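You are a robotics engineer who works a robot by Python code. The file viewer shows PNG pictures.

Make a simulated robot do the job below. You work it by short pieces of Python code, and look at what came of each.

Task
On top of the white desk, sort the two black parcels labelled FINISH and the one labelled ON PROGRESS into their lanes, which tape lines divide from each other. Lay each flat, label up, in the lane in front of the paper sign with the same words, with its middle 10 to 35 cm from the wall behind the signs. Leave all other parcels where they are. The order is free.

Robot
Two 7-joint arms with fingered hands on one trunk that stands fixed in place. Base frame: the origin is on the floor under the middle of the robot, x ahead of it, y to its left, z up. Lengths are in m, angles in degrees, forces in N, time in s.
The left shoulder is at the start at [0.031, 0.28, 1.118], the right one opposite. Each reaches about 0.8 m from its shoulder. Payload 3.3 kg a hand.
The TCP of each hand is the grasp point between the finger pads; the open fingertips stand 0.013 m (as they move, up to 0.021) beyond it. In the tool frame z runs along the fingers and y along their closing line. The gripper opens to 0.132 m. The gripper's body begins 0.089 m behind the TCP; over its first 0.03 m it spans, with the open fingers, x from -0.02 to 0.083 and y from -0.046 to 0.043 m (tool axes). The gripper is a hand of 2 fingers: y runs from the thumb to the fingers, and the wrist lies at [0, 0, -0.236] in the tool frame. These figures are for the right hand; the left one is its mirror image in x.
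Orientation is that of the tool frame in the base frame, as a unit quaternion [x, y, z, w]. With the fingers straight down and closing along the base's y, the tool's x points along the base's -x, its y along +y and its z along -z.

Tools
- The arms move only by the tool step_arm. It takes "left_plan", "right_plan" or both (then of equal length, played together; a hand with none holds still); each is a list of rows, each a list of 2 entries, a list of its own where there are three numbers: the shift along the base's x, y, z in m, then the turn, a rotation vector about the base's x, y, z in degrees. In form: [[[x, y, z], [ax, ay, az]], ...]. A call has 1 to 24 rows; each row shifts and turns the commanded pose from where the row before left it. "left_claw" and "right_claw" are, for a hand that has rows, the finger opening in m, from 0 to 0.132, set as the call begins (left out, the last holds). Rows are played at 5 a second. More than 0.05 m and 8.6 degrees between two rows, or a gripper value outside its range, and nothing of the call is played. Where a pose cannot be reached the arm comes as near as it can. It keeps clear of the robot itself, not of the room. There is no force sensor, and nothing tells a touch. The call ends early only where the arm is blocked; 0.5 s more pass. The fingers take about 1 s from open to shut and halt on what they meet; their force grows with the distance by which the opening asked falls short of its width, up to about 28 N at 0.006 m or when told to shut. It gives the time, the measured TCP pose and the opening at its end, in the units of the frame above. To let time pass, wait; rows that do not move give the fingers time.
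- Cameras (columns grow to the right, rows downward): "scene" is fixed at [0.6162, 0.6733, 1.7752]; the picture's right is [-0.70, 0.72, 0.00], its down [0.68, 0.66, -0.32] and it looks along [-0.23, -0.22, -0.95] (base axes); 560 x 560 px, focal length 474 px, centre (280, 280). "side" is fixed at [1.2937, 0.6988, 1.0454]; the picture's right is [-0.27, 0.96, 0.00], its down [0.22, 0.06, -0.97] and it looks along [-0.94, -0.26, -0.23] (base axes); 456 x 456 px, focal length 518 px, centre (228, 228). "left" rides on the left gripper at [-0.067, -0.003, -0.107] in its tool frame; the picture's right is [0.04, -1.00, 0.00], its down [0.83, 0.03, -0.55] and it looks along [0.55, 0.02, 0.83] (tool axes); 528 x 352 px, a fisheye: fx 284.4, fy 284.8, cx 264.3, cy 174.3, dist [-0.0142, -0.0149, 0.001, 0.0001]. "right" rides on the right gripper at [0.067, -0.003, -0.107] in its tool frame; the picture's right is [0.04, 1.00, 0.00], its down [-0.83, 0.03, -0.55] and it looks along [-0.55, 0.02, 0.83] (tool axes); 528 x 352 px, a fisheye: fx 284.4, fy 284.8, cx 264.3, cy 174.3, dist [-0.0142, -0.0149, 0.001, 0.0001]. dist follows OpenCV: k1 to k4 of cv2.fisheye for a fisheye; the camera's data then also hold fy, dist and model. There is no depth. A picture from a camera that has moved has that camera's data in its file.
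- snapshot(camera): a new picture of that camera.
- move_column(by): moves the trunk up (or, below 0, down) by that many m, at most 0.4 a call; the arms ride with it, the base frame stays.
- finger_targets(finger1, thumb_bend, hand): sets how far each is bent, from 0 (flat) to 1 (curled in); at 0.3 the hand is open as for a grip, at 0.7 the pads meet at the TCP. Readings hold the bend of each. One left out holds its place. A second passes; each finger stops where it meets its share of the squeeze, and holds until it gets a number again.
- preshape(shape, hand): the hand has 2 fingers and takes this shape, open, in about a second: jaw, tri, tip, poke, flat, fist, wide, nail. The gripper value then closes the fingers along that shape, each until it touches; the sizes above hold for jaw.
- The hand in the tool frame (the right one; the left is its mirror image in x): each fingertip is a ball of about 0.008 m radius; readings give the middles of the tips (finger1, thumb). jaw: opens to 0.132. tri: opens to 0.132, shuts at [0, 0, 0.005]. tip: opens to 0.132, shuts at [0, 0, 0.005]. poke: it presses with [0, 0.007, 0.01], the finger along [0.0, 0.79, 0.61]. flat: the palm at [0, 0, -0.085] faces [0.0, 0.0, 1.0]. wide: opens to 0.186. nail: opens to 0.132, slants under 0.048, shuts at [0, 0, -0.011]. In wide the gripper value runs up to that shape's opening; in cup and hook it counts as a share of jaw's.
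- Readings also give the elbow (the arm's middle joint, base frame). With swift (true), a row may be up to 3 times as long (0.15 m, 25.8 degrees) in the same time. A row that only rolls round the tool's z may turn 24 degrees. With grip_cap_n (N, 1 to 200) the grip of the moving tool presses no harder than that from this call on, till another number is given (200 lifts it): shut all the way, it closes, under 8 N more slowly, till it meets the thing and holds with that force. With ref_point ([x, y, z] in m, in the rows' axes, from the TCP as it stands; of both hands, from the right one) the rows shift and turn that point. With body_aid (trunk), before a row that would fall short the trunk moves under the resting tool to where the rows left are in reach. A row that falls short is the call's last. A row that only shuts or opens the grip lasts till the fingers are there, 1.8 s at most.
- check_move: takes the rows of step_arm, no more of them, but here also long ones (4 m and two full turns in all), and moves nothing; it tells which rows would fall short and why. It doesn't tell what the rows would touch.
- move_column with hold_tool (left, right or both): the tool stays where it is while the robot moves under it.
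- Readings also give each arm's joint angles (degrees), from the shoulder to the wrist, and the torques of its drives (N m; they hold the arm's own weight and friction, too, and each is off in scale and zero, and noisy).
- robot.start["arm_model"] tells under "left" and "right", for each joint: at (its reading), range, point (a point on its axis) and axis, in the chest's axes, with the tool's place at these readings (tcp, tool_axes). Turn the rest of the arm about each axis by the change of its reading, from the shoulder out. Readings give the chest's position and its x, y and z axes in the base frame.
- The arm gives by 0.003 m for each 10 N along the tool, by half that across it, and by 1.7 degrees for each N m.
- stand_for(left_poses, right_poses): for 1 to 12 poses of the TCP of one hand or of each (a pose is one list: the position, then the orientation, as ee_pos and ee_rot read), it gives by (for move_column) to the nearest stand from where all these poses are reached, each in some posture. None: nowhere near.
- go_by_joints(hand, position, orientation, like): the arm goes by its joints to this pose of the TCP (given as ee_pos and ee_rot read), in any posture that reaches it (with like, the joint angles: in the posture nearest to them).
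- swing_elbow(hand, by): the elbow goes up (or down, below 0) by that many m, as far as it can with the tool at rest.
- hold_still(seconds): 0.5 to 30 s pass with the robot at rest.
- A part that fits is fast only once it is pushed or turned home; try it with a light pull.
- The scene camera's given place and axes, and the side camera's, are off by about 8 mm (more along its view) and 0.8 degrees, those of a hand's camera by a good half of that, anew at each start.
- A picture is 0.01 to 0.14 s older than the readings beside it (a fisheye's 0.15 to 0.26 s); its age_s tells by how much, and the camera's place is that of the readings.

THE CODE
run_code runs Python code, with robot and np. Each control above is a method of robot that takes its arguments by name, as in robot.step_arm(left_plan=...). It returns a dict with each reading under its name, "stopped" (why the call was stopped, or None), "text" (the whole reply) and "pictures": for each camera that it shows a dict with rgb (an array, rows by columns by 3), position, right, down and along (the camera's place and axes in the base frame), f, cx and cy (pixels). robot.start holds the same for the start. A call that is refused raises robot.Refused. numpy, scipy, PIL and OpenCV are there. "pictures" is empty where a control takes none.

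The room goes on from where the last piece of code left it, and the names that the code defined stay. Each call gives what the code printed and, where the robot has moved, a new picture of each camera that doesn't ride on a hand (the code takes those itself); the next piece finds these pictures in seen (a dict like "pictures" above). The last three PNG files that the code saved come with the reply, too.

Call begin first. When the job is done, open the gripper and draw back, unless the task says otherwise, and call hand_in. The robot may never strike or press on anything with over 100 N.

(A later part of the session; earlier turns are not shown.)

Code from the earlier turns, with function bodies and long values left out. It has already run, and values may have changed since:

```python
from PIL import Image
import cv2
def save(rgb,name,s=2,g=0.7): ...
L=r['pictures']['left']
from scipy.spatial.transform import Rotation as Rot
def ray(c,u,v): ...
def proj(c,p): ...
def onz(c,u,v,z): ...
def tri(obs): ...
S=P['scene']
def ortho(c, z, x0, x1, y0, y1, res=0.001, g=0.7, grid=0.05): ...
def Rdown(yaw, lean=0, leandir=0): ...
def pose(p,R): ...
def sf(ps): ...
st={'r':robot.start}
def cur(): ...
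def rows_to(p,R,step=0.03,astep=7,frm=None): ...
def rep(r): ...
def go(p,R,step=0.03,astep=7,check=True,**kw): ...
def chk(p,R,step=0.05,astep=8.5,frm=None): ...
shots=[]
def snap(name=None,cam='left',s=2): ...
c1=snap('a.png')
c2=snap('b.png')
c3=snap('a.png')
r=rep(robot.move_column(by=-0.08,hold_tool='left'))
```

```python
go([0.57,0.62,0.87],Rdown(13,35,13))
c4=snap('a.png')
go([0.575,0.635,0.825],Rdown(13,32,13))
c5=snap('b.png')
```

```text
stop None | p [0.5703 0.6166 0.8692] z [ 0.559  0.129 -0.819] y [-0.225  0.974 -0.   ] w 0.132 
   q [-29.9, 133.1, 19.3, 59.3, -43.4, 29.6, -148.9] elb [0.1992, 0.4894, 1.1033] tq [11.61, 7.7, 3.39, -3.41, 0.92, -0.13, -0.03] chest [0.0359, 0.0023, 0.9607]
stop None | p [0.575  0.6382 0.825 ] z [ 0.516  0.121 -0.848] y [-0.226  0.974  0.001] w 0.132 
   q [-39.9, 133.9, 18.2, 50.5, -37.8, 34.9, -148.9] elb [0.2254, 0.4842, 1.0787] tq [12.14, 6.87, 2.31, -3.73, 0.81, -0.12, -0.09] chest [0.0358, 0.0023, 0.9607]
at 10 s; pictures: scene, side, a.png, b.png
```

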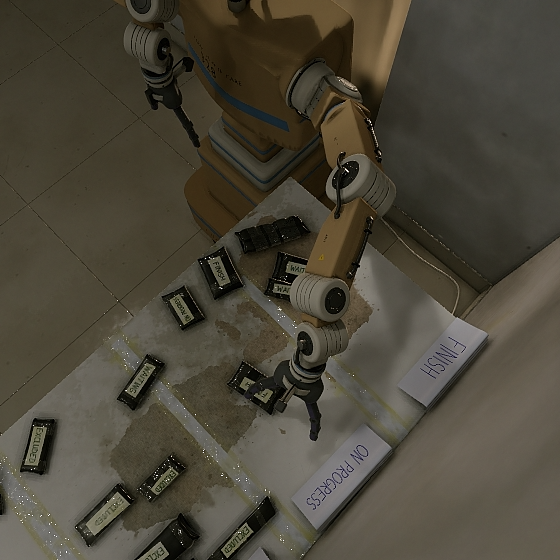

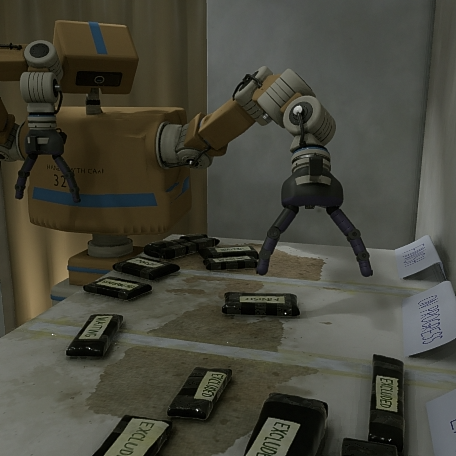

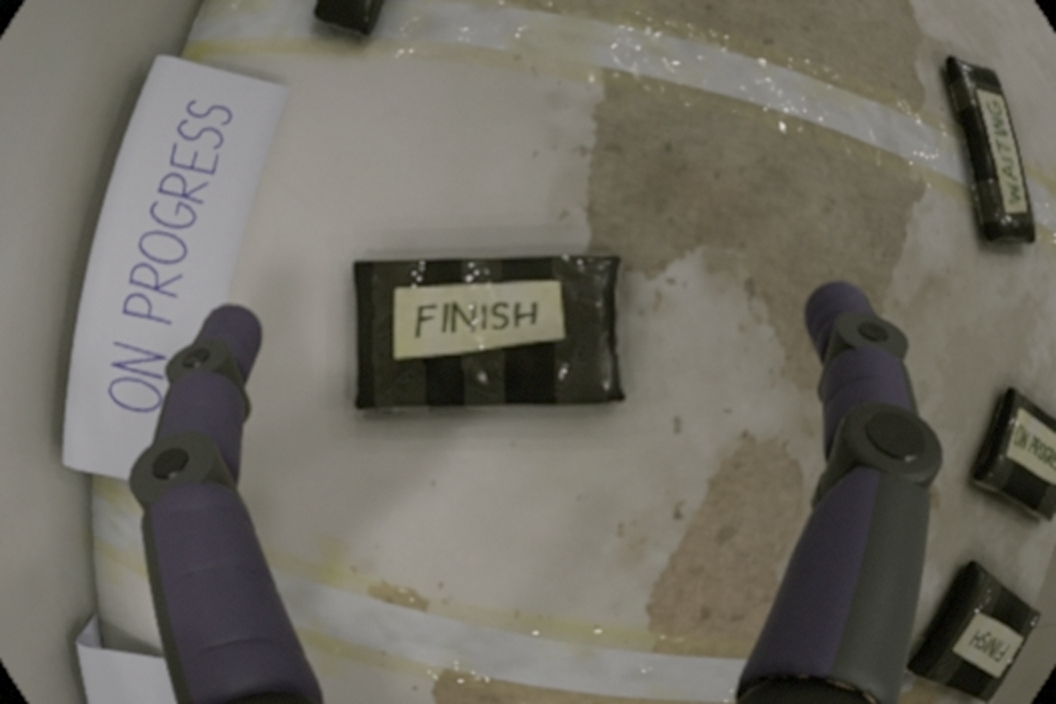

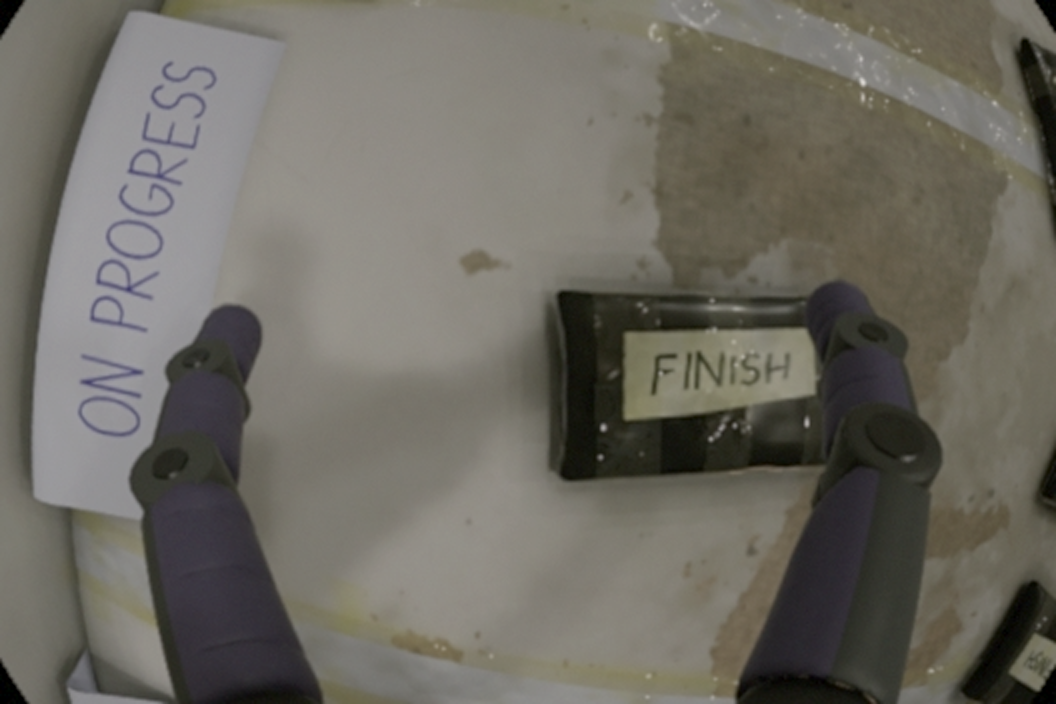

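```python
go([0.575,0.60,0.86],Rdown(13,32,13))
rep(robot.hold_still(seconds=1.0))
c6=snap('a.png')
go([0.575,0.565,0.83],Rdown(13,30,13))
c7=snap('b.png')
# SIFT matching for desk height
def match(ca,cb):
    sift=cv2.SIFT_create(contrastThreshold=0.01)
    def f(c):
        g=cv2.cvtColor(c['rgb'],cv2.COLOR_RGB2GRAY); g=cv2.resize(g,None,fx=2,fy=2,interpolation=cv2.INTER_CUBIC)
        g=cv2.createCLAHE(3,(4,4)).apply(g)
        return sift.detectAndCompute(g,None)
    ka,da=f(ca);kb,db=f(cb)
    out=[]
    for m,n in cv2.BFMatcher().knnMatch(da,db,k=2):
        if m.distance<0.7*n.distance:
            a=(np.array(ka[m.queryIdx].pt)+.5)/2;b=(np.array(kb[m.trainIdx].pt)+.5)/2
            if np.linalg.norm(a-b)<3: continue
            p,e=tri([(ca,*a),(cb,*b)])
            if e[0]<0.002 and 0.7<p[2]<0.82: out.append(np.r_[p,e[0],a,b])
    return np.array(out)
for a,b,n in [(c1,c2,'12'),(c2,c3,'23'),(c1,c3,'13'),(c3,c4,'34'),(c4,c7,'47'),(c3,c7,'37'),(c5,c7,'57')]:
    m=match(a,b); print(n,len(m),np.percentile(m[:,2],[10,25,50,75,90]).round(4) if len(m) else '')
```

```text
stop None | p [0.5741 0.5995 0.8613] z [ 0.516  0.121 -0.848] y [-0.226  0.974  0.001] w 0.132 
   q [-32.7, 135.8, 21.7, 57.5, -46.7, 31.2, -148.6] elb [0.2149, 0.4775, 1.1022] tq [12.49, 7.45, 2.94, -3.71, 0.68, 0.02, -0.09] chest [0.0365, 0.0025, 0.9589]
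stop None | p [0.5742 0.5992 0.8616] z [ 0.516  0.121 -0.848] y [-0.226  0.974  0.001] w 0.132 
   q [-32.7, 135.8, 21.7, 57.4, -46.6, 31.3, -148.6] elb [0.2149, 0.4775, 1.1022] tq [12.01, 6.94, 3.1, -3.99, 0.75, -0.09, -0.08] chest [0.0364, 0.0023, 0.9589]
stop None | p [0.5754 0.5652 0.8274] z [ 0.485  0.112 -0.867] y [-0.228  0.974 -0.001] w 0.132 
   q [-33.6, 135.1, 24.2, 66.8, -46.6, 24.6, -142.7] elb [0.2166, 0.4798, 1.0958] tq [12.33, 6.0, 3.64, -3.43, 0.74, -0.11, -0.05] chest [0.0365, 0.0022, 0.9589]
12 336 [0.7168 0.7296 0.7396 0.7803 0.799 ]
23 271 [0.7552 0.7559 0.7565 0.7574 0.7677]
13 50 [0.7099 0.73   0.7522 0.7756 0.7862]
34 107 [0.7481 0.7484 0.7488 0.7494 0.7638]
47 295 [0.7265 0.7326 0.7385 0.7552 0.7667]
37 84 [0.7512 0.7521 0.7536 0.7549 0.7655]
57 191 [0.7471 0.7482 0.7499 0.7579 0.7644]
at 13 s; pictures: scene, side, a.png, b.png
```

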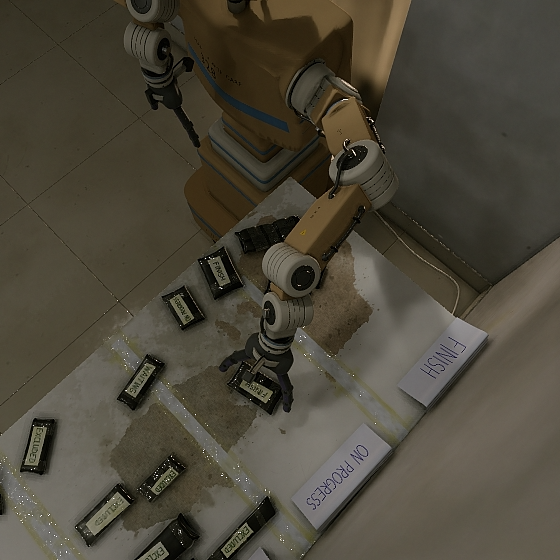

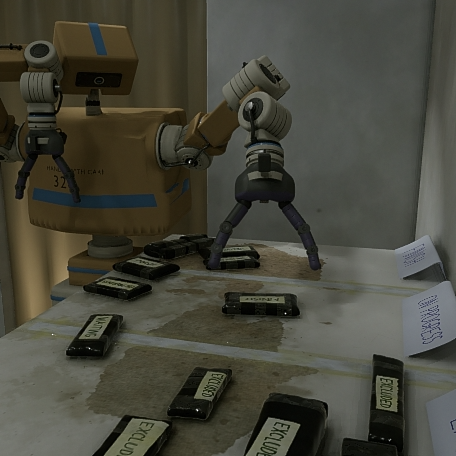

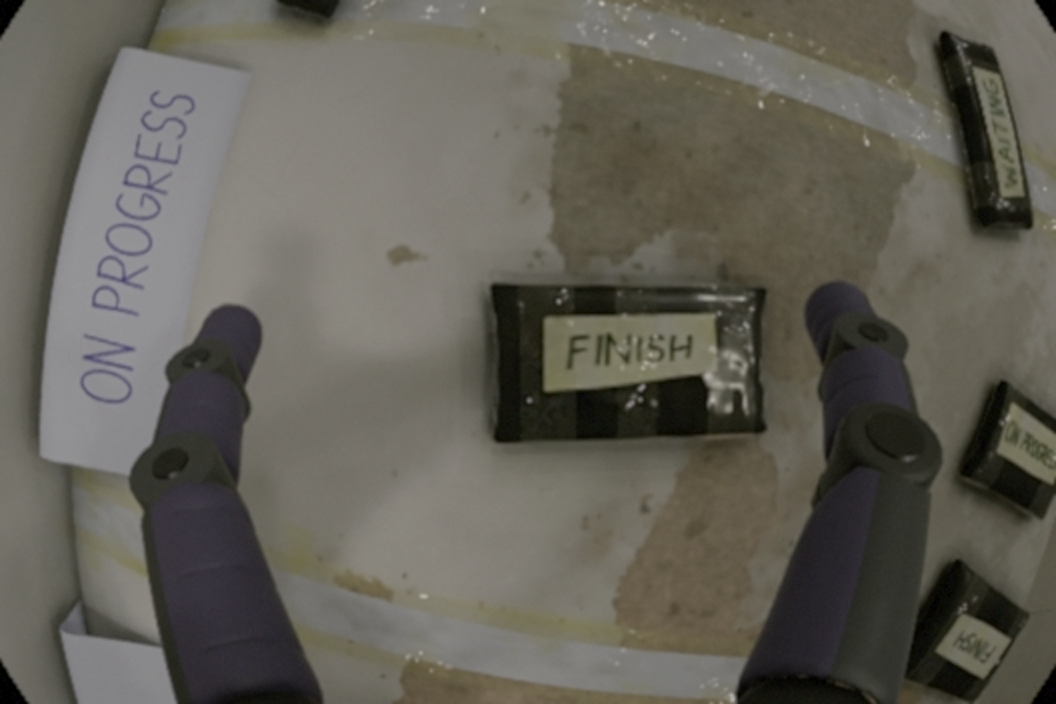

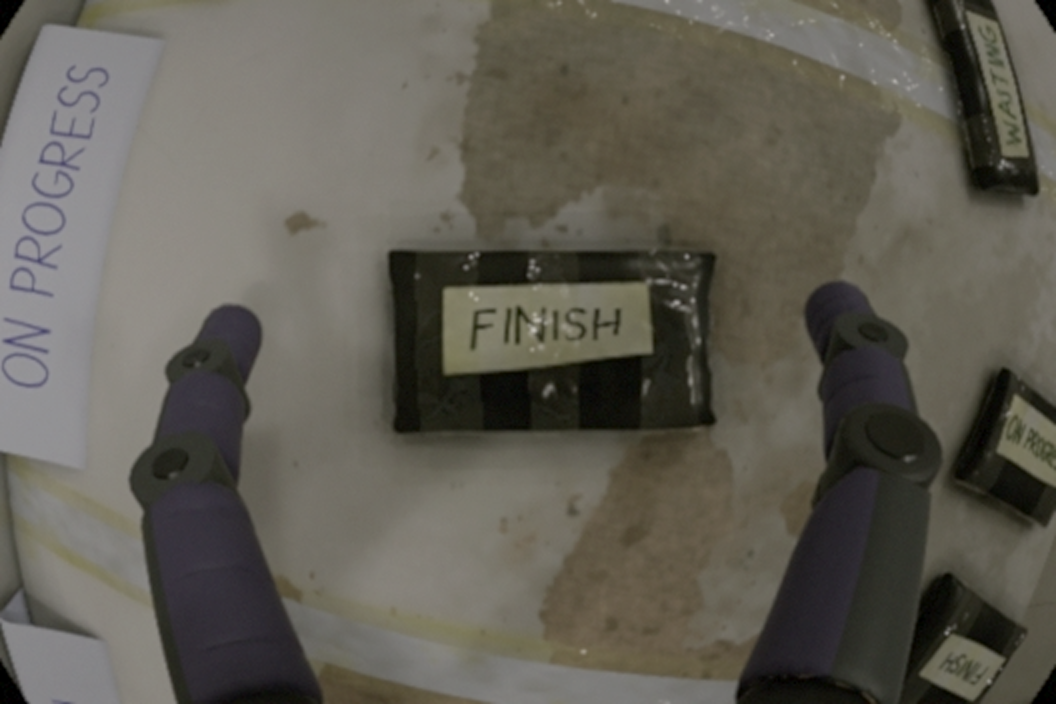

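```python
r=rep(robot.hold_still(seconds=0.5))
c7=snap()
p,R=cur()
tips=[p+R.apply(t) for t in r['left_fingertips']]
print('tips px2',proj(c7,np.array(tips))*2)
im=c7['rgb']
crop=np.hstack([im[140:200,85:145],im[130:190,390:450]])
save(crop,'a.png',8)
print('cam in tool',R.inv().apply(c7['position']-p),R.inv().apply(c7['along']))
for z in (0.76,):
  for c,pts in [(c7,[(388,251),(716,253),(716,424),(394,432)]),(c6,[(490,283),(767,288),(766,432),(495,442)])]:
    q=np.array([onz(c,u/2,v/2,z) for u,v in pts]); print(q.round(4),q.mean(0).round(4),np.linalg.norm(q-np.roll(q,1,0),axis=1).round(4))
for a,b,d in [((443,287),(544,316),(624,331)),((444,375),(545,392),(624,420)),((649,282),(715,313),None),((653,353),(717,373),None),((388,251),(490,283),(557,291)),((394,432),(495,442),(562,479)),((300,222),(402,255),(478,261))]:
    o=[(c7,a[0]/2,a[1]/2),(c6,b[0]/2,b[1]/2)]
    if d:o.append((c5,d[0]/2,d[1]/2))
    print(tri(o))
```

```text
stop None | p [0.5754 0.5653 0.8275] z [ 0.485  0.11  -0.867] y [-0.226  0.974 -0.003] w 0.132 
   q [-33.6, 135.1, 24.2, 66.7, -46.6, 24.8, -142.8] elb [0.2166, 0.4798, 1.0958] tq [11.6, 6.44, 3.32, -3.69, 0.69, -0.05, -0.11] chest [0.0365, 0.0022, 0.9589]
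tips px2 [[241.26464535 335.34599431]
 [826.84602672 314.03459692]]
cam in tool [-0.0669681  -0.00293539 -0.10741121] [0.55155467 0.02390723 0.83384563]
[[0.5917 0.62   0.76  ]
 [0.6134 0.5066 0.76  ]
 [0.5539 0.4939 0.76  ]
 [0.5291 0.6065 0.76  ]] [0.572  0.5568 0.76  ] [0.064  0.1155 0.0608 0.1152]
[[0.5918 0.6206 0.76  ]
 [0.6132 0.5069 0.76  ]
 [0.5536 0.4946 0.76  ]
 [0.5293 0.6066 0.76  ]] [0.572  0.5572 0.76  ] [0.064  0.1157 0.0609 0.1146]
(array([0.5834, 0.6013, 0.7305]), [0.002, 0.0043, 0.0024])
(array([0.5494, 0.5943, 0.7312]), [0.002, 0.0044, 0.0024])
(array([0.5976, 0.5295, 0.7644]), [0.0001, 0.0001])
(array([0.5742, 0.5224, 0.7598]), [0.0002, 0.0002])
(array([0.5943, 0.6295, 0.7205]), [0.0019, 0.0046, 0.0028])
(array([0.5202, 0.6127, 0.7235]), [0.0018, 0.0047, 0.0029])
(array([0.598 , 0.6627, 0.7464]), [0.0003, 0.0002, 0.0002])
at 14 s; pictures: scene, side, a.png
```

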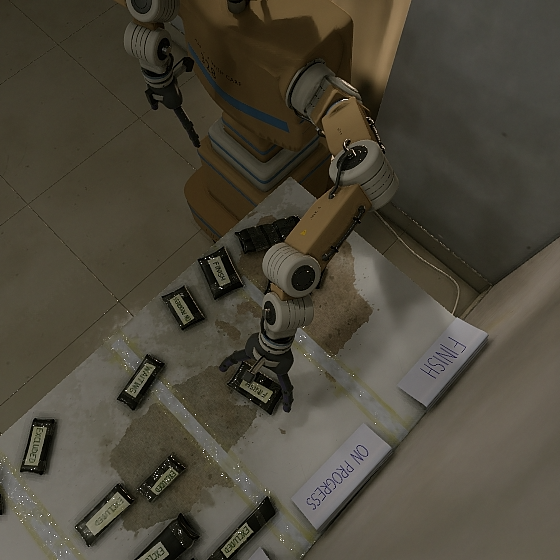

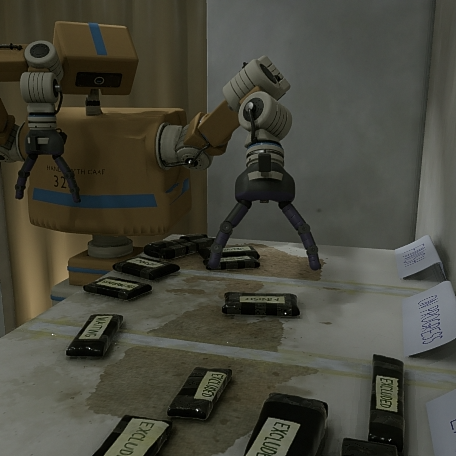

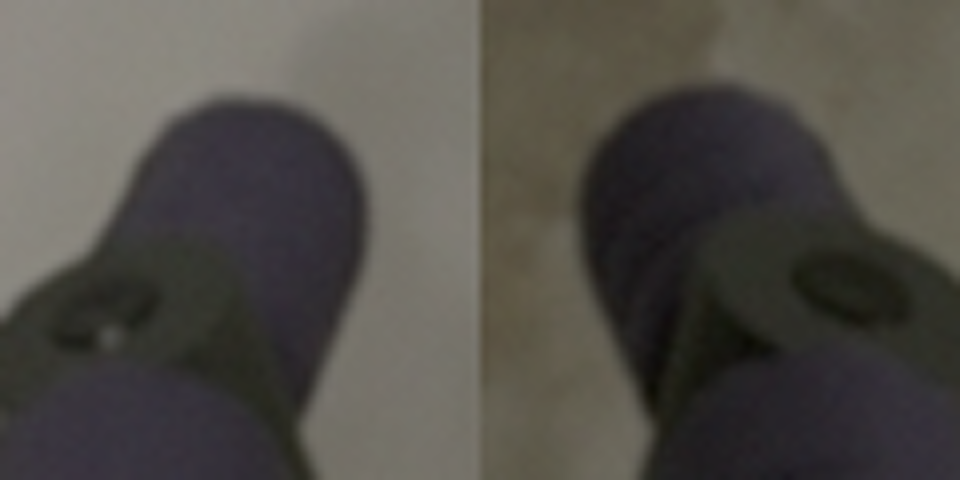

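```python
from scipy.optimize import least_squares
tipz={}
for w in [0.115,0.09,0.075,0.06,0.132]:
    r=robot.step_arm(left_plan=[[[0,0,0],[0,0,0]]]*3,left_claw=w); st['r']=r
    print(w,r['left_gripper_width'],r['left_fingertips'],r['left_bend'])
def corr(c,x):
    M=np.stack([c['right'],c['down'],c['along']],1)
    M2=M@Rot.from_rotvec(x[3:6]).as_matrix()
    d=dict(c); d['position']=np.array(c['position'])+M@x[:3]; d['right'],d['down'],d['along']=M2.T
    return d
cams=[L,c1,c2,c3,c4,c5,c6,c7]
pairs=[]
for i in range(len(cams)):
    for j in range(i+1,len(cams)):
        if np.linalg.norm(cams[i]['position']-cams[j]['position'])<0.06: continue
        m=match(cams[i],cams[j])
        if len(m)>10: pairs.append((i,j,m[:,4:6],m[:,6:8])); print(i,j,len(m),np.median(m[:,2]).round(4))
p7,R7=cur()
tips=np.array([p7+R7.apply(t) for t in r['left_fingertips']])
tipobs=np.array([[115.6,166.9],[418.1,155.6]])
def rays(c,uv):
    xd=(uv[:,0]-c['cx'])/c['f']; yd=(uv[:,1]-c['cy'])/c['fy']; td=np.hypot(xd,yd); t=td.copy(); k=c['dist']
    for _ in range(10): t=td/(1+k[0]*t**2+k[1]*t**4+k[2]*t**6+k[3]*t**8)
    s=np.sin(t)/np.maximum(td,1e-9)
    return np.outer(xd*s,c['right'])+np.outer(yd*s,c['down'])+np.outer(np.cos(t),c['along'])
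def plane(c,uv,z):
    d=rays(c,uv); return c['position']+d*((z-c['position'][2])/d[:,2])[:,None]
def res(x):
    cs=[corr(c,x[:6]+x[7+6*i:13+6*i]) for i,c in enumerate(cams)]
    o=[]
    for i,j,a,b in pairs:
        e=(proj(cs[j],plane(cs[i],a,x[6]))-b).ravel()/0.7
        o.append(np.sign(e)*np.sqrt(np.log1p(e**2))*0.5)
    o.append((proj(corr(c7,x[:6]),tips)-tipobs).ravel()/1.0)
    o.append(x[:3]/0.004);o.append(x[3:6]/0.008)
    pr=x[7:].reshape(-1,6); o.append((pr[:,:3]/0.0007).ravel());o.append((pr[:,3:]/0.003).ravel())
    return np.concatenate(o)
x0=np.zeros(7+6*len(cams));x0[6]=0.748
sol=least_squares(res,x0,x_scale=0.001,max_nfev=60)
print(sol.x[:7].round(4),sol.cost); print(sol.x[7:].reshape(-1,6).round(4))
XC=sol.x[:6];ZD=sol.x[6]
```

```text
0.115 0.1103 [[-0.0003, 0.0642, 0.007], [-0.0005, -0.0661, 0.0045]] [0.36, 0.37]
0.09 0.0857 [[0.0006, 0.0503, 0.0057], [-0.0004, -0.0526, 0.0057]] [0.44, 0.44]
0.075 0.075 [[-0.0002, 0.0455, 0.0061], [0.0002, -0.0458, 0.0053]] [0.48, 0.48]
0.06 0.0597 [[0.0, 0.037, 0.0052], [0.0008, -0.0385, 0.0047]] [0.52, 0.51]
0.132 0.1309 [[0.0003, 0.074, 0.0054], [0.0004, -0.0749, 0.0052]] [0.3, 0.3]
0 1 18 0.771
1 2 336 0.7396
1 3 50 0.7522
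1 4 39 0.7525
1 6 18 0.7546
1 7 20 0.7537
2 3 271 0.7565
2 4 31 0.7516
2 5 14 0.7538
3 4 107 0.7488
3 5 20 0.7526
3 6 42 0.7515
3 7 85 0.7489
4 7 289 0.7516
5 7 153 0.7573
[-1.000e-04 -1.000e-04  5.600e-03 -3.100e-03  8.000e-04 -1.300e-03
  7.465e-01] 260.91793551375315
[[-0.0002  0.0003  0.0002 -0.0018 -0.0005 -0.0007]
 [-0.0002  0.0007 -0.0009 -0.0057  0.0033  0.0003]
 [ 0.0007 -0.0003  0.0002  0.0043  0.0006 -0.001 ]
 [-0.0016 -0.0008  0.0011  0.003   0.0035 -0.0012]
 [ 0.0009  0.0005 -0.0001 -0.0007 -0.0002  0.0002]
 [ 0.0002  0.     -0.0006  0.0014 -0.0055 -0.002 ]
 [-0.0001 -0.0001 -0.0005  0.0003 -0.0022  0.0006]
 [ 0.0003 -0.0003  0.0006 -0.0013  0.0015  0.0014]]
at 22 s; pictures: scene, side
```

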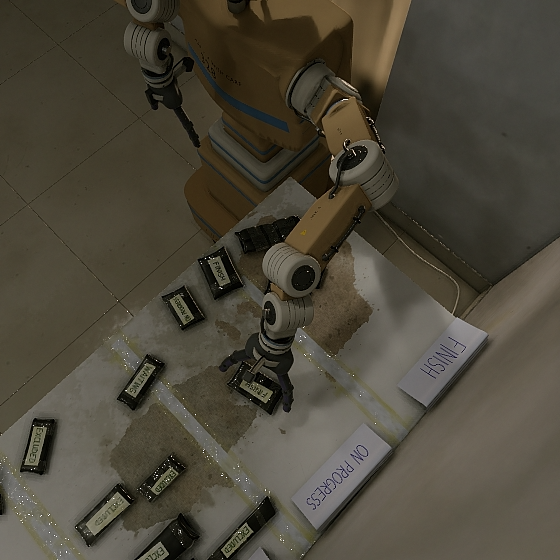

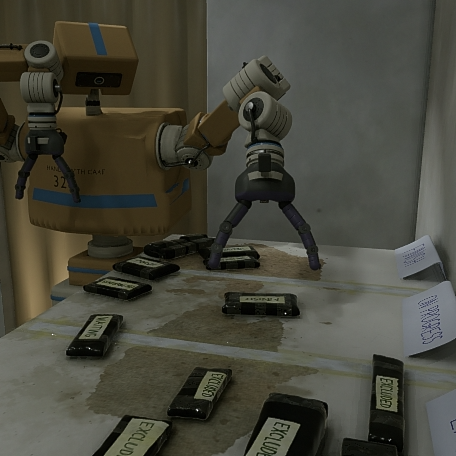

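```python
cs=[corr(c,sol.x[:6]+sol.x[7+6*i:13+6*i]) for i,c in enumerate(cams)]
_,k1,k2,k3,k4,k5,k6,k7=cs
def T(*obs): return tri([(c,u/2,v/2) for c,u,v in obs])
print('OP label',T((k1,562,190),(k2,567,156),(k3,824,236)),'corner',T((k1,558,175),(k2,558,138),(k3,811,214)),T((k1,524,270),(k2,512,262),(k3,765,325)),T((k1,713,216),(k2,762,196),(k3,955,289)))
print('F1 label',T((k1,545,444),(k2,543,495),(k3,773,551)),'corner',T((k1,549,350),(k2,546,369),(k3,785,433)),T((k1,501,462),(k2,484,515),(k3,706,569)))
print('F2 label',T((k3,138,172),(k4,395,288)),T((k3,135,226),(k4,394,359)),T((k3,246,140),(k4,559,280)),T((k3,246,187),(k4,565,339)),'corner',T((k3,121,160),(k4,354,262)),T((k3,303,114),(k4,621,256)),T((k3,303,239),(k4,625,400)),T((k3,117,272),(k4,356,408)))
def rect(c,pts,z):
    q=np.array([onz(c,u/2,v/2,z) for u,v in pts]); e=(q[1]-q[0])+(q[2]-q[3])
    print('c',q.mean(0).round(4),'sides',np.linalg.norm(q-np.roll(q,1,0),axis=1).round(4),'az',np.degrees(np.arctan2(e[1],e[0])).round(1)); return q
F2=rect(k7,[(388,251),(716,253),(716,424),(394,432)],0.757)
F1=rect(k2,[(546,369),(763,464),(702,596),(484,515)],0.757)
OP=rect(k2,[(558,138),(762,196),(721,318),(512,262)],0.757)
cF2=F2.mean(0)
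for ln in (16,20,24):
    Rg=Rdown(11.5,ln,11.5); print(ln); chk([cF2[0],cF2[1],0.76],Rg)
```

```text
OP label (array([0.5898, 0.3483, 0.7634]), [0.0006, 0.0003, 0.0004]) corner (array([0.6005, 0.3515, 0.7547]), [0.0005, 0.0005, 0.0001]) (array([0.5458, 0.3681, 0.7517]), [0.0007, 0.0008, 0.0011]) (array([0.5828, 0.2605, 0.7577]), [0.0008, 0.0006, 0.0002])
F1 label (array([0.4498, 0.3503, 0.7668]), [0.0001, 0.0001, 0.0]) corner (array([0.5011, 0.3515, 0.7551]), [0.0004, 0.0004, 0.0001]) (array([0.4343, 0.3753, 0.7535]), [0.0003, 0.0002, 0.0001])
F2 label (array([0.5823, 0.677 , 0.7636]), [0.0004, 0.0004]) (array([0.5542, 0.6714, 0.7631]), [0.0001, 0.0001]) (array([0.5984, 0.6117, 0.7628]), [0.0, 0.0]) (array([0.5756, 0.6048, 0.7642]), [0.0, 0.0]) corner (array([0.5908, 0.6998, 0.7568]), [0.0003, 0.0003]) (array([0.6145, 0.5881, 0.7555]), [0.0003, 0.0003]) (array([0.5557, 0.575 , 0.7546]), [0.0003, 0.0003]) (array([0.5302, 0.6858, 0.7565]), [0.0004, 0.0004])
c [0.5714 0.5562 0.757 ] sides [0.0629 0.1135 0.0599 0.1134] az -78.4
c [0.4494 0.3125 0.757 ] sides [0.0696 0.1075 0.0691 0.1105] az -110.6
c [0.5634 0.3147 0.757 ] sides [0.0571 0.0932 0.0582 0.092 ] az -100.9
16
every row is in reach
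left fingertips at the last pose, as now bent (base frame): [[0.558, 0.629, 0.756], [0.587, 0.483, 0.756]]
20
every row is in reach
left fingertips at the last pose, as now bent (base frame): [[0.558, 0.629, 0.756], [0.588, 0.483, 0.756]]
24
every row is in reach
left fingertips at the last pose, as now bent (base frame): [[0.558, 0.63, 0.756], [0.588, 0.483, 0.756]]
at 22 s; pictures: scene, side
```

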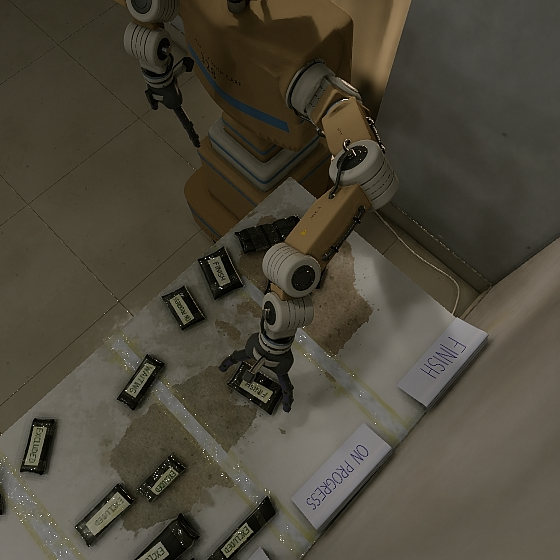

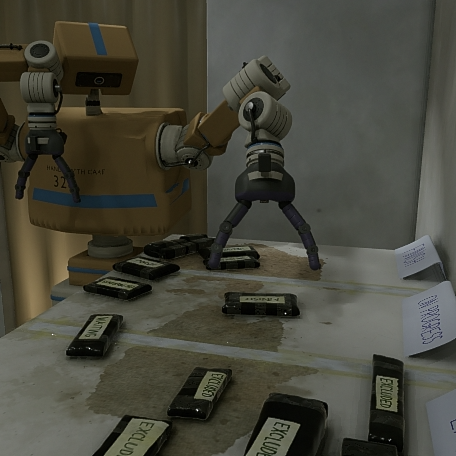

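```python
def fine(p,R,tol=0.0012,n=3,**kw):
    for i in range(n):
        p0,R0=cur()
        if np.linalg.norm(p0-p)<tol and (R*R0.inv()).magnitude()<np.radians(0.6): break
        r=robot.step_arm(left_plan=rows_to(p,R,0.01,3)+[[[0,0,0],[0,0,0]]],**kw); rep(r)
        if r['stopped']: break
def look(name=None,s=2):
    st['r']=robot.hold_still(seconds=0.5)
    return corr(snap(name,s=s),XC)
def tipsw():
    p,R=cur(); return np.array([p+R.apply(t) for t in st['r']['left_fingertips']])
Rg=Rdown(11.5,20,11.5)
def tcp_for(c,R,zt): 
    return np.array([c[0],c[1],zt])-R.apply([0,-0.0006,0.005])
pg=tcp_for(cF2,Rg,0.7555); print(pg)
go(pg+[0,0,0.03],Rg,step=0.015,astep=4,left_claw=0.132)
fine(pg+[0,0,0.03],Rg)
k=look('a.png'); print(tipsw())
im=ortho(k,0.756,0.47,0.67,0.45,0.67,res=0.0003)
for t in tipsw(): cv2.circle(im,(int((t[0]-0.47)/0.0003),int((0.67-t[1])/0.0003)),int(0.008/0.0003),(255,0,0),1)
Image.fromarray(im).save('b.png')
```

```text
[0.56956809 0.55645931 0.76019846]
stop None | p [0.571  0.5569 0.7925] z [ 0.341  0.07  -0.937] y [-0.198  0.98   0.001] w 0.1309 
   q [-44.1, 142.7, 20.9, 53.2, -46.2, 39.6, -144.7] elb [0.2578, 0.4476, 1.0775] tq [13.84, 4.55, 2.13, -3.68, 0.49, -0.07, -0.03] chest [0.0366, 0.0022, 0.959]
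stop None | p [0.5695 0.5567 0.7885] z [ 0.334  0.071 -0.94 ] y [-0.197  0.98   0.004] w 0.1309 
   q [-44.1, 142.7, 20.7, 53.8, -46.3, 39.2, -144.7] elb [0.2578, 0.4476, 1.0775] tq [14.11, 4.46, 2.34, -3.83, 0.44, -0.11, -0.06] chest [0.0367, 0.0021, 0.9589]
stop None | p [0.5682 0.5569 0.7908] z [ 0.333  0.07  -0.94 ] y [-0.202  0.979  0.001] w 0.1309 
   q [-44.0, 142.7, 20.7, 53.5, -46.4, 39.5, -144.5] elb [0.2578, 0.4476, 1.0775] tq [13.18, 5.29, 1.95, -4.24, 0.52, 0.09, -0.16] chest [0.0366, 0.0021, 0.9589]
stop None | p [0.5699 0.5559 0.7894] z [ 0.332  0.069 -0.941] y [-0.2    0.98   0.001] w 0.1309 
   q [-44.3, 142.9, 20.8, 53.4, -46.3, 39.5, -144.3] elb [0.2573, 0.4498, 1.0761] tq [13.03, 5.25, 2.55, -3.99, 0.57, -0.05, -0.01] chest [0.0367, 0.0021, 0.9589]
[[0.55660908 0.62861969 0.78411134]
 [0.58626155 0.48270194 0.78408308]]
at 25 s; pictures: scene, side, a.png, b.png
```

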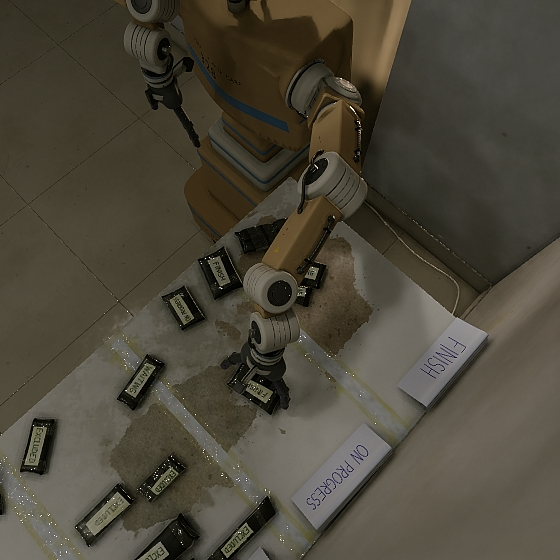

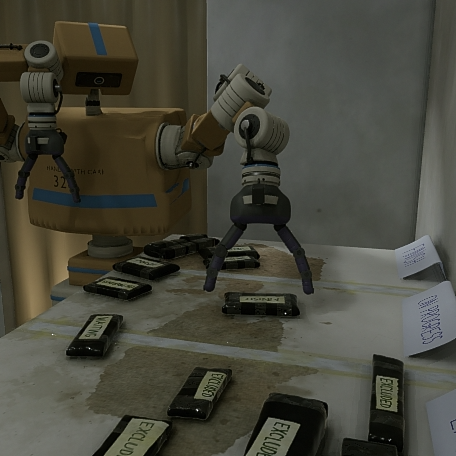

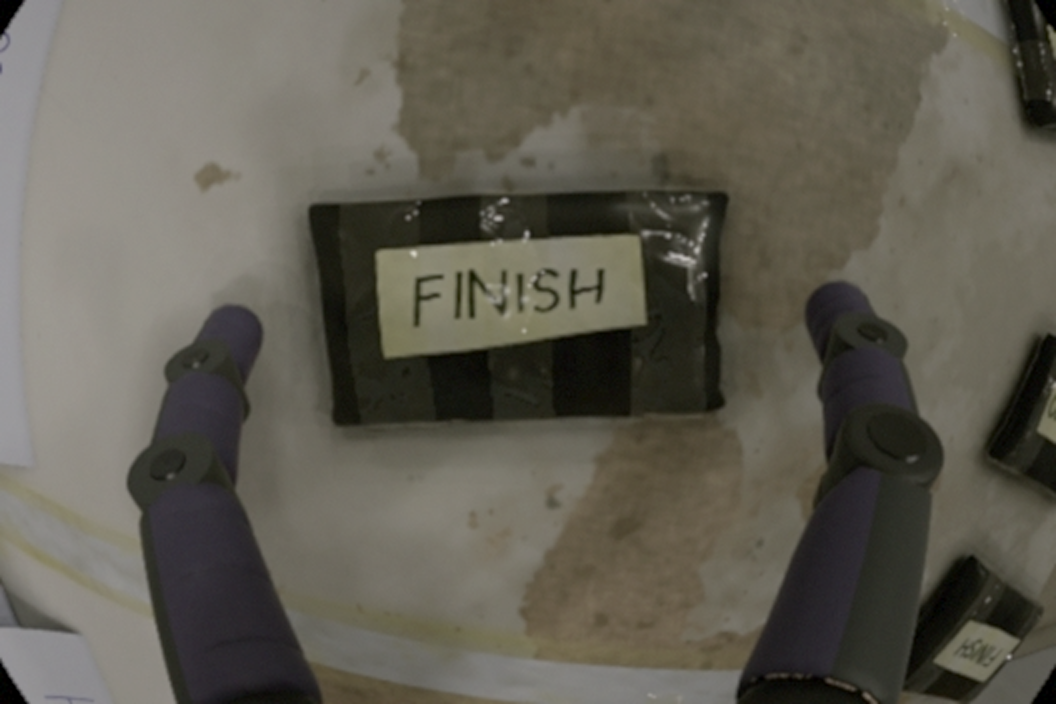

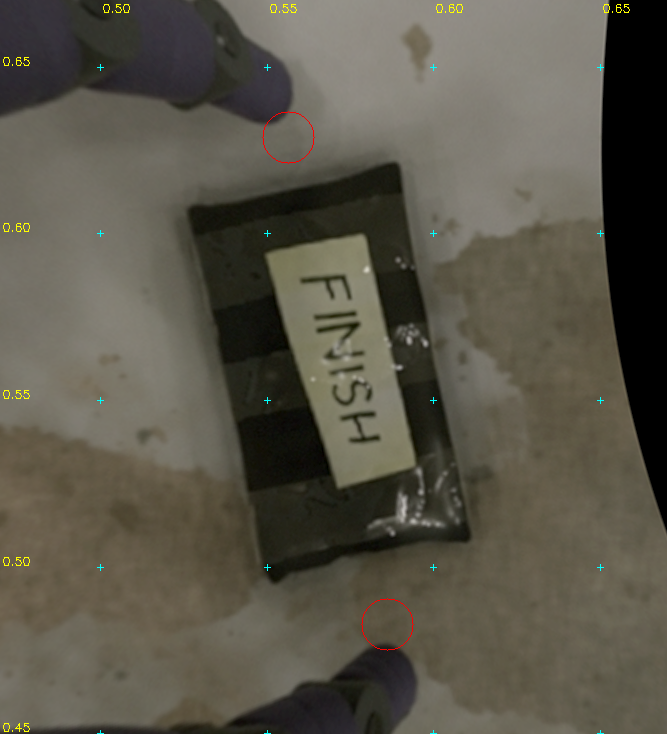

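```python
pg=tcp_for([0.5695,0.558],Rg,0.756)
go(pg+[0,0,0.006],Rg,step=0.006)
go(pg,Rg,step=0.002)
k=look('a.png'); print(tipsw(),st['r']['left_fingertips'])
r=rep(robot.step_arm(left_plan=[[[0,0,0],[0,0,0]]]*4,left_claw=0.0,grip_cap_n=14))
k=look('b.png'); print(tipsw(),st['r']['left_fingertips'],st['r']['left_gripper_width'])
```

```text
stop None | p [0.5686 0.5567 0.7674] z [ 0.333  0.071 -0.94 ] y [-0.201  0.98   0.003] w 0.1309 
   q [-45.6, 140.9, 21.6, 56.1, -44.4, 36.2, -143.3] elb [0.2539, 0.4575, 1.0692] tq [13.96, 4.31, 2.28, -3.9, 0.44, -0.01, -0.11] chest [0.0367, 0.0022, 0.9589]
stop None | p [0.5669 0.5587 0.7615] z [ 0.34   0.066 -0.938] y [-0.2    0.98  -0.003] w 0.1308 
   q [-46.0, 140.1, 21.8, 56.7, -43.5, 35.2, -143.1] elb [0.2528, 0.46, 1.0672] tq [10.76, 4.44, 1.46, -2.88, 0.16, 0.19, 0.0] chest [0.0358, 0.0025, 0.9584]
[[0.55333307 0.63257515 0.75714736]
 [0.5832752  0.4854911  0.7566855 ]] [[0.0001, 0.0752, 0.0046], [0.0004, -0.0749, 0.0052]]
stop None | p [0.5666 0.5609 0.7628] z [ 0.34   0.064 -0.938] y [-0.201  0.98  -0.006] w 0.115 
   q [-46.0, 140.0, 21.8, 56.4, -43.5, 35.5, -143.2] elb [0.2528, 0.46, 1.0672] tq [10.08, 4.37, 2.09, -1.54, 0.44, 0.9, -0.04] chest [0.0355, 0.0026, 0.9584]
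[[0.55433696 0.62288486 0.75910759]
 [0.58244087 0.4945108  0.75828235]] [[0.0008, 0.0631, 0.0035], [-0.0003, -0.0683, 0.0053]] 0.1106
at 30 s; pictures: scene, side, a.png, b.png
```

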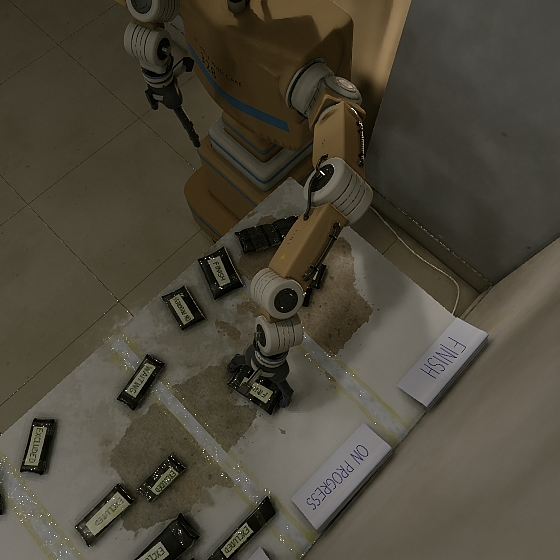

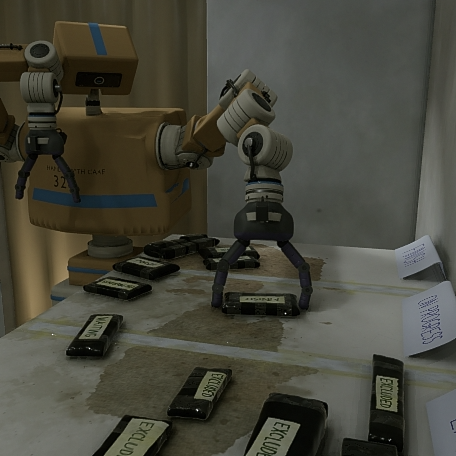

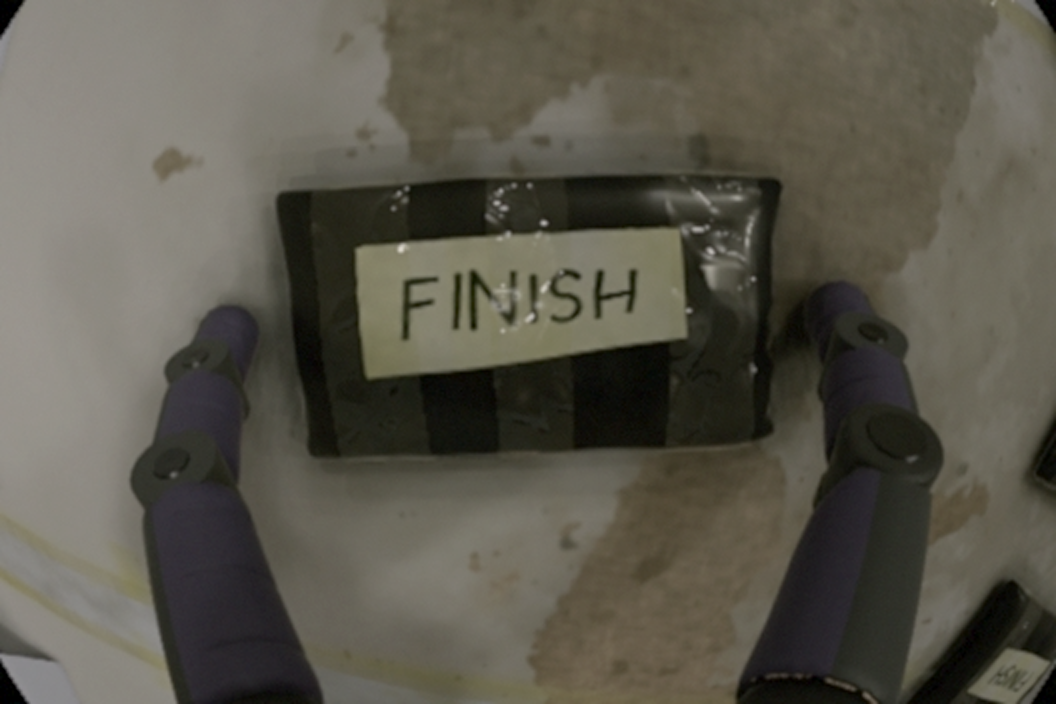

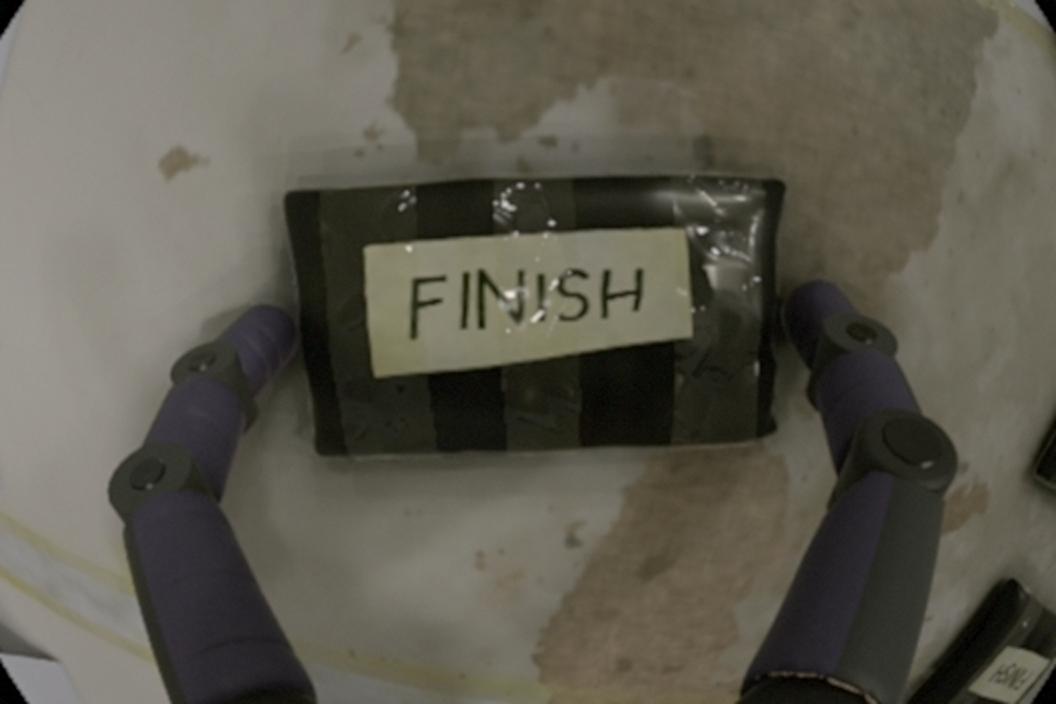

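```python
Z=[0,0,0]
r=rep(robot.step_arm(left_plan=[[[0,0,0.002],Z]]*3+[[[0,0,0.004],Z]]*5))
k=look('a.png'); print(tipsw(),st['r']['left_fingertips'],st['r']['left_gripper_width'])
c=robot.snapshot(camera='side')['pictures']['side']; save(c['rgb'][230:350,190:340],'b.png',6)
```

```text
stop None | p [0.5664 0.5596 0.7867] z [ 0.338  0.06  -0.939] y [-0.198  0.98  -0.009] w 0.1028 
   q [-43.3, 141.7, 19.8, 55.0, -44.9, 39.1, -143.8] elb [0.2524, 0.4516, 1.08] tq [13.17, 5.7, 2.3, -4.34, 0.52, 0.05, -0.05] chest [0.0362, 0.002, 0.9585]
[[0.55659333 0.61728128 0.78138548]
 [0.58143595 0.49538759 0.78180116]] [[-0.0002, 0.0586, 0.005], [-0.0002, -0.0658, 0.0052]] 0.1028
at 32 s; pictures: scene, side, a.png, b.png
```

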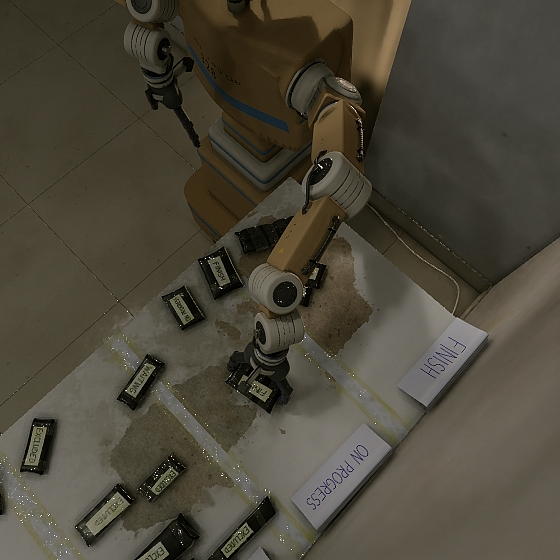

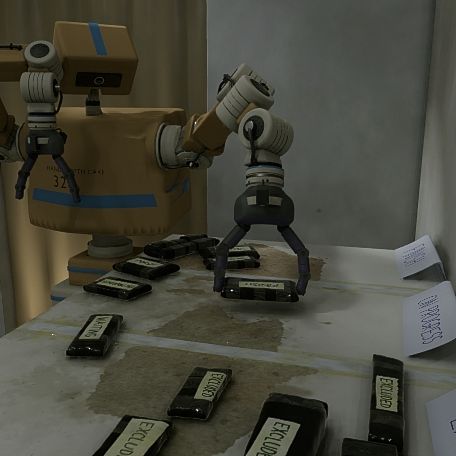

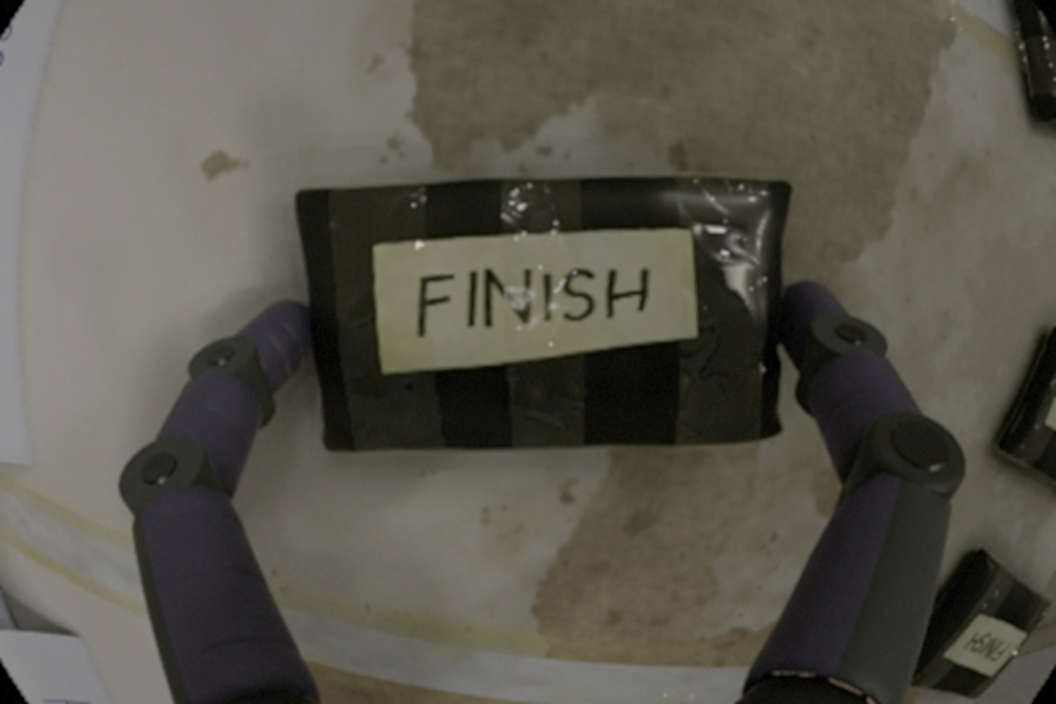

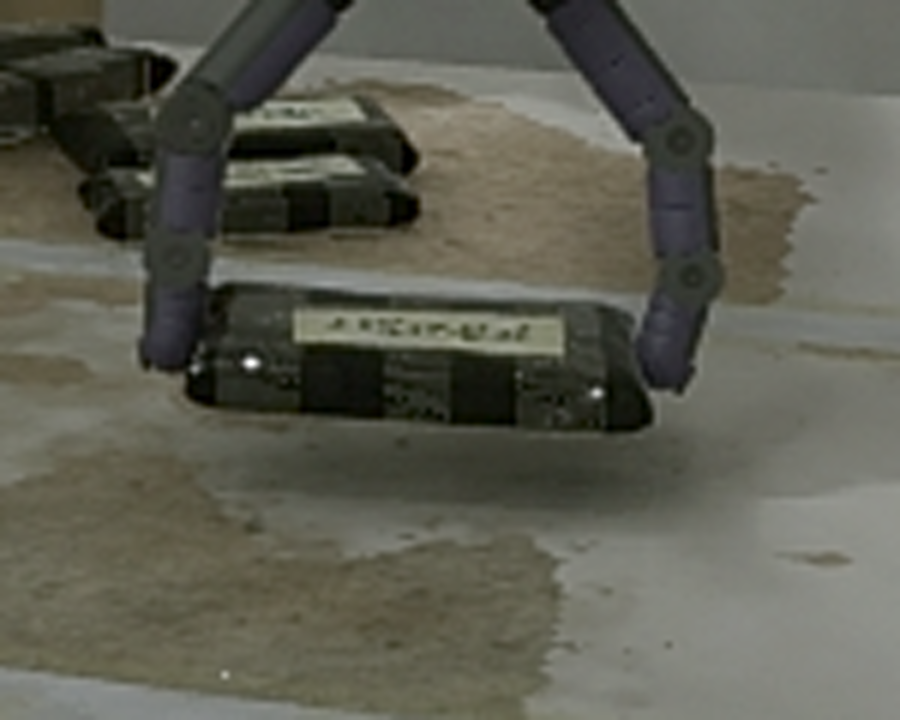

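```python
def path(wps,step=0.02,astep=4):
    frm=cur(); rows=[]
    for p,R in wps:
        rows+=rows_to(p,R,step,astep,frm); frm=(np.array(p),R)
    return rows
def play(rows,**kw):
    while rows:
        ch,rows=rows[:24],rows[24:]
        r=rep(robot.step_arm(left_plan=ch,**kw))
        if r['stopped']: print(r['text']); break
    return r
Rp=Rdown(3,20,3)
wps=[([0.555,0.575,0.797],Rdown(11.5,20,11.5)),([0.47,0.635,0.797],Rdown(8,20,8)),([0.338,0.645,0.797],Rp)]
print(robot.check_move(left_plan=path(wps+[([0.338,0.645,0.763],Rp)],0.05,8))['text'])
```

```text
every row is in reach
left fingertips at the last pose, as now bent (base frame): [[0.337, 0.703, 0.759], [0.343, 0.58, 0.759]]
at 32 s; pictures: scene, side
```

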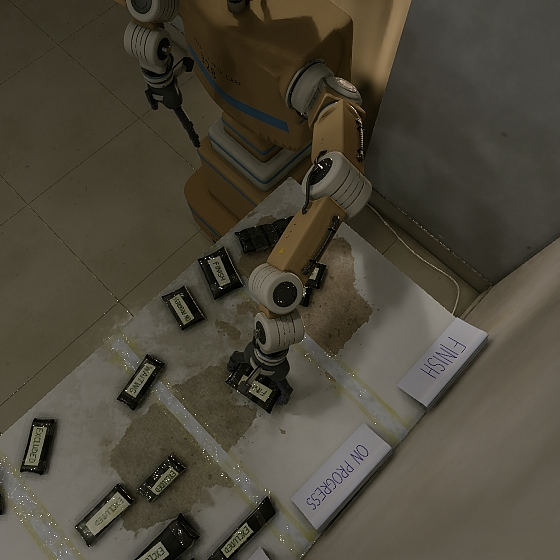

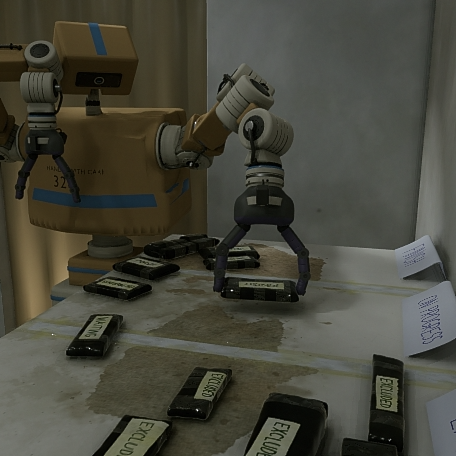

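```python
play(path(wps,0.013,3))
k=look('a.png'); print(tipsw(),st['r']['left_gripper_width'])
Image.fromarray(ortho(k,0.748,0.12,0.52,0.42,0.88,res=0.0005)).save('b.png')
```

```text
stop None | p [0.3389 0.6463 0.7979] z [ 0.343  0.012 -0.939] y [-0.048  0.999 -0.004] w 0.0002 
   q [17.5, 127.3, -32.0, 92.7, -42.5, 33.5, -166.6] elb [0.0518, 0.5201, 1.1209] tq [4.12, 12.09, 4.15, -3.3, 0.53, 0.15, -0.05] chest [0.035, 0.0032, 0.9583]
[[0.34022694 0.6500446  0.79257945]
 [0.34085836 0.63917018 0.79437063]] 0.0002
at 38 s; pictures: scene, side, a.png, b.png
```

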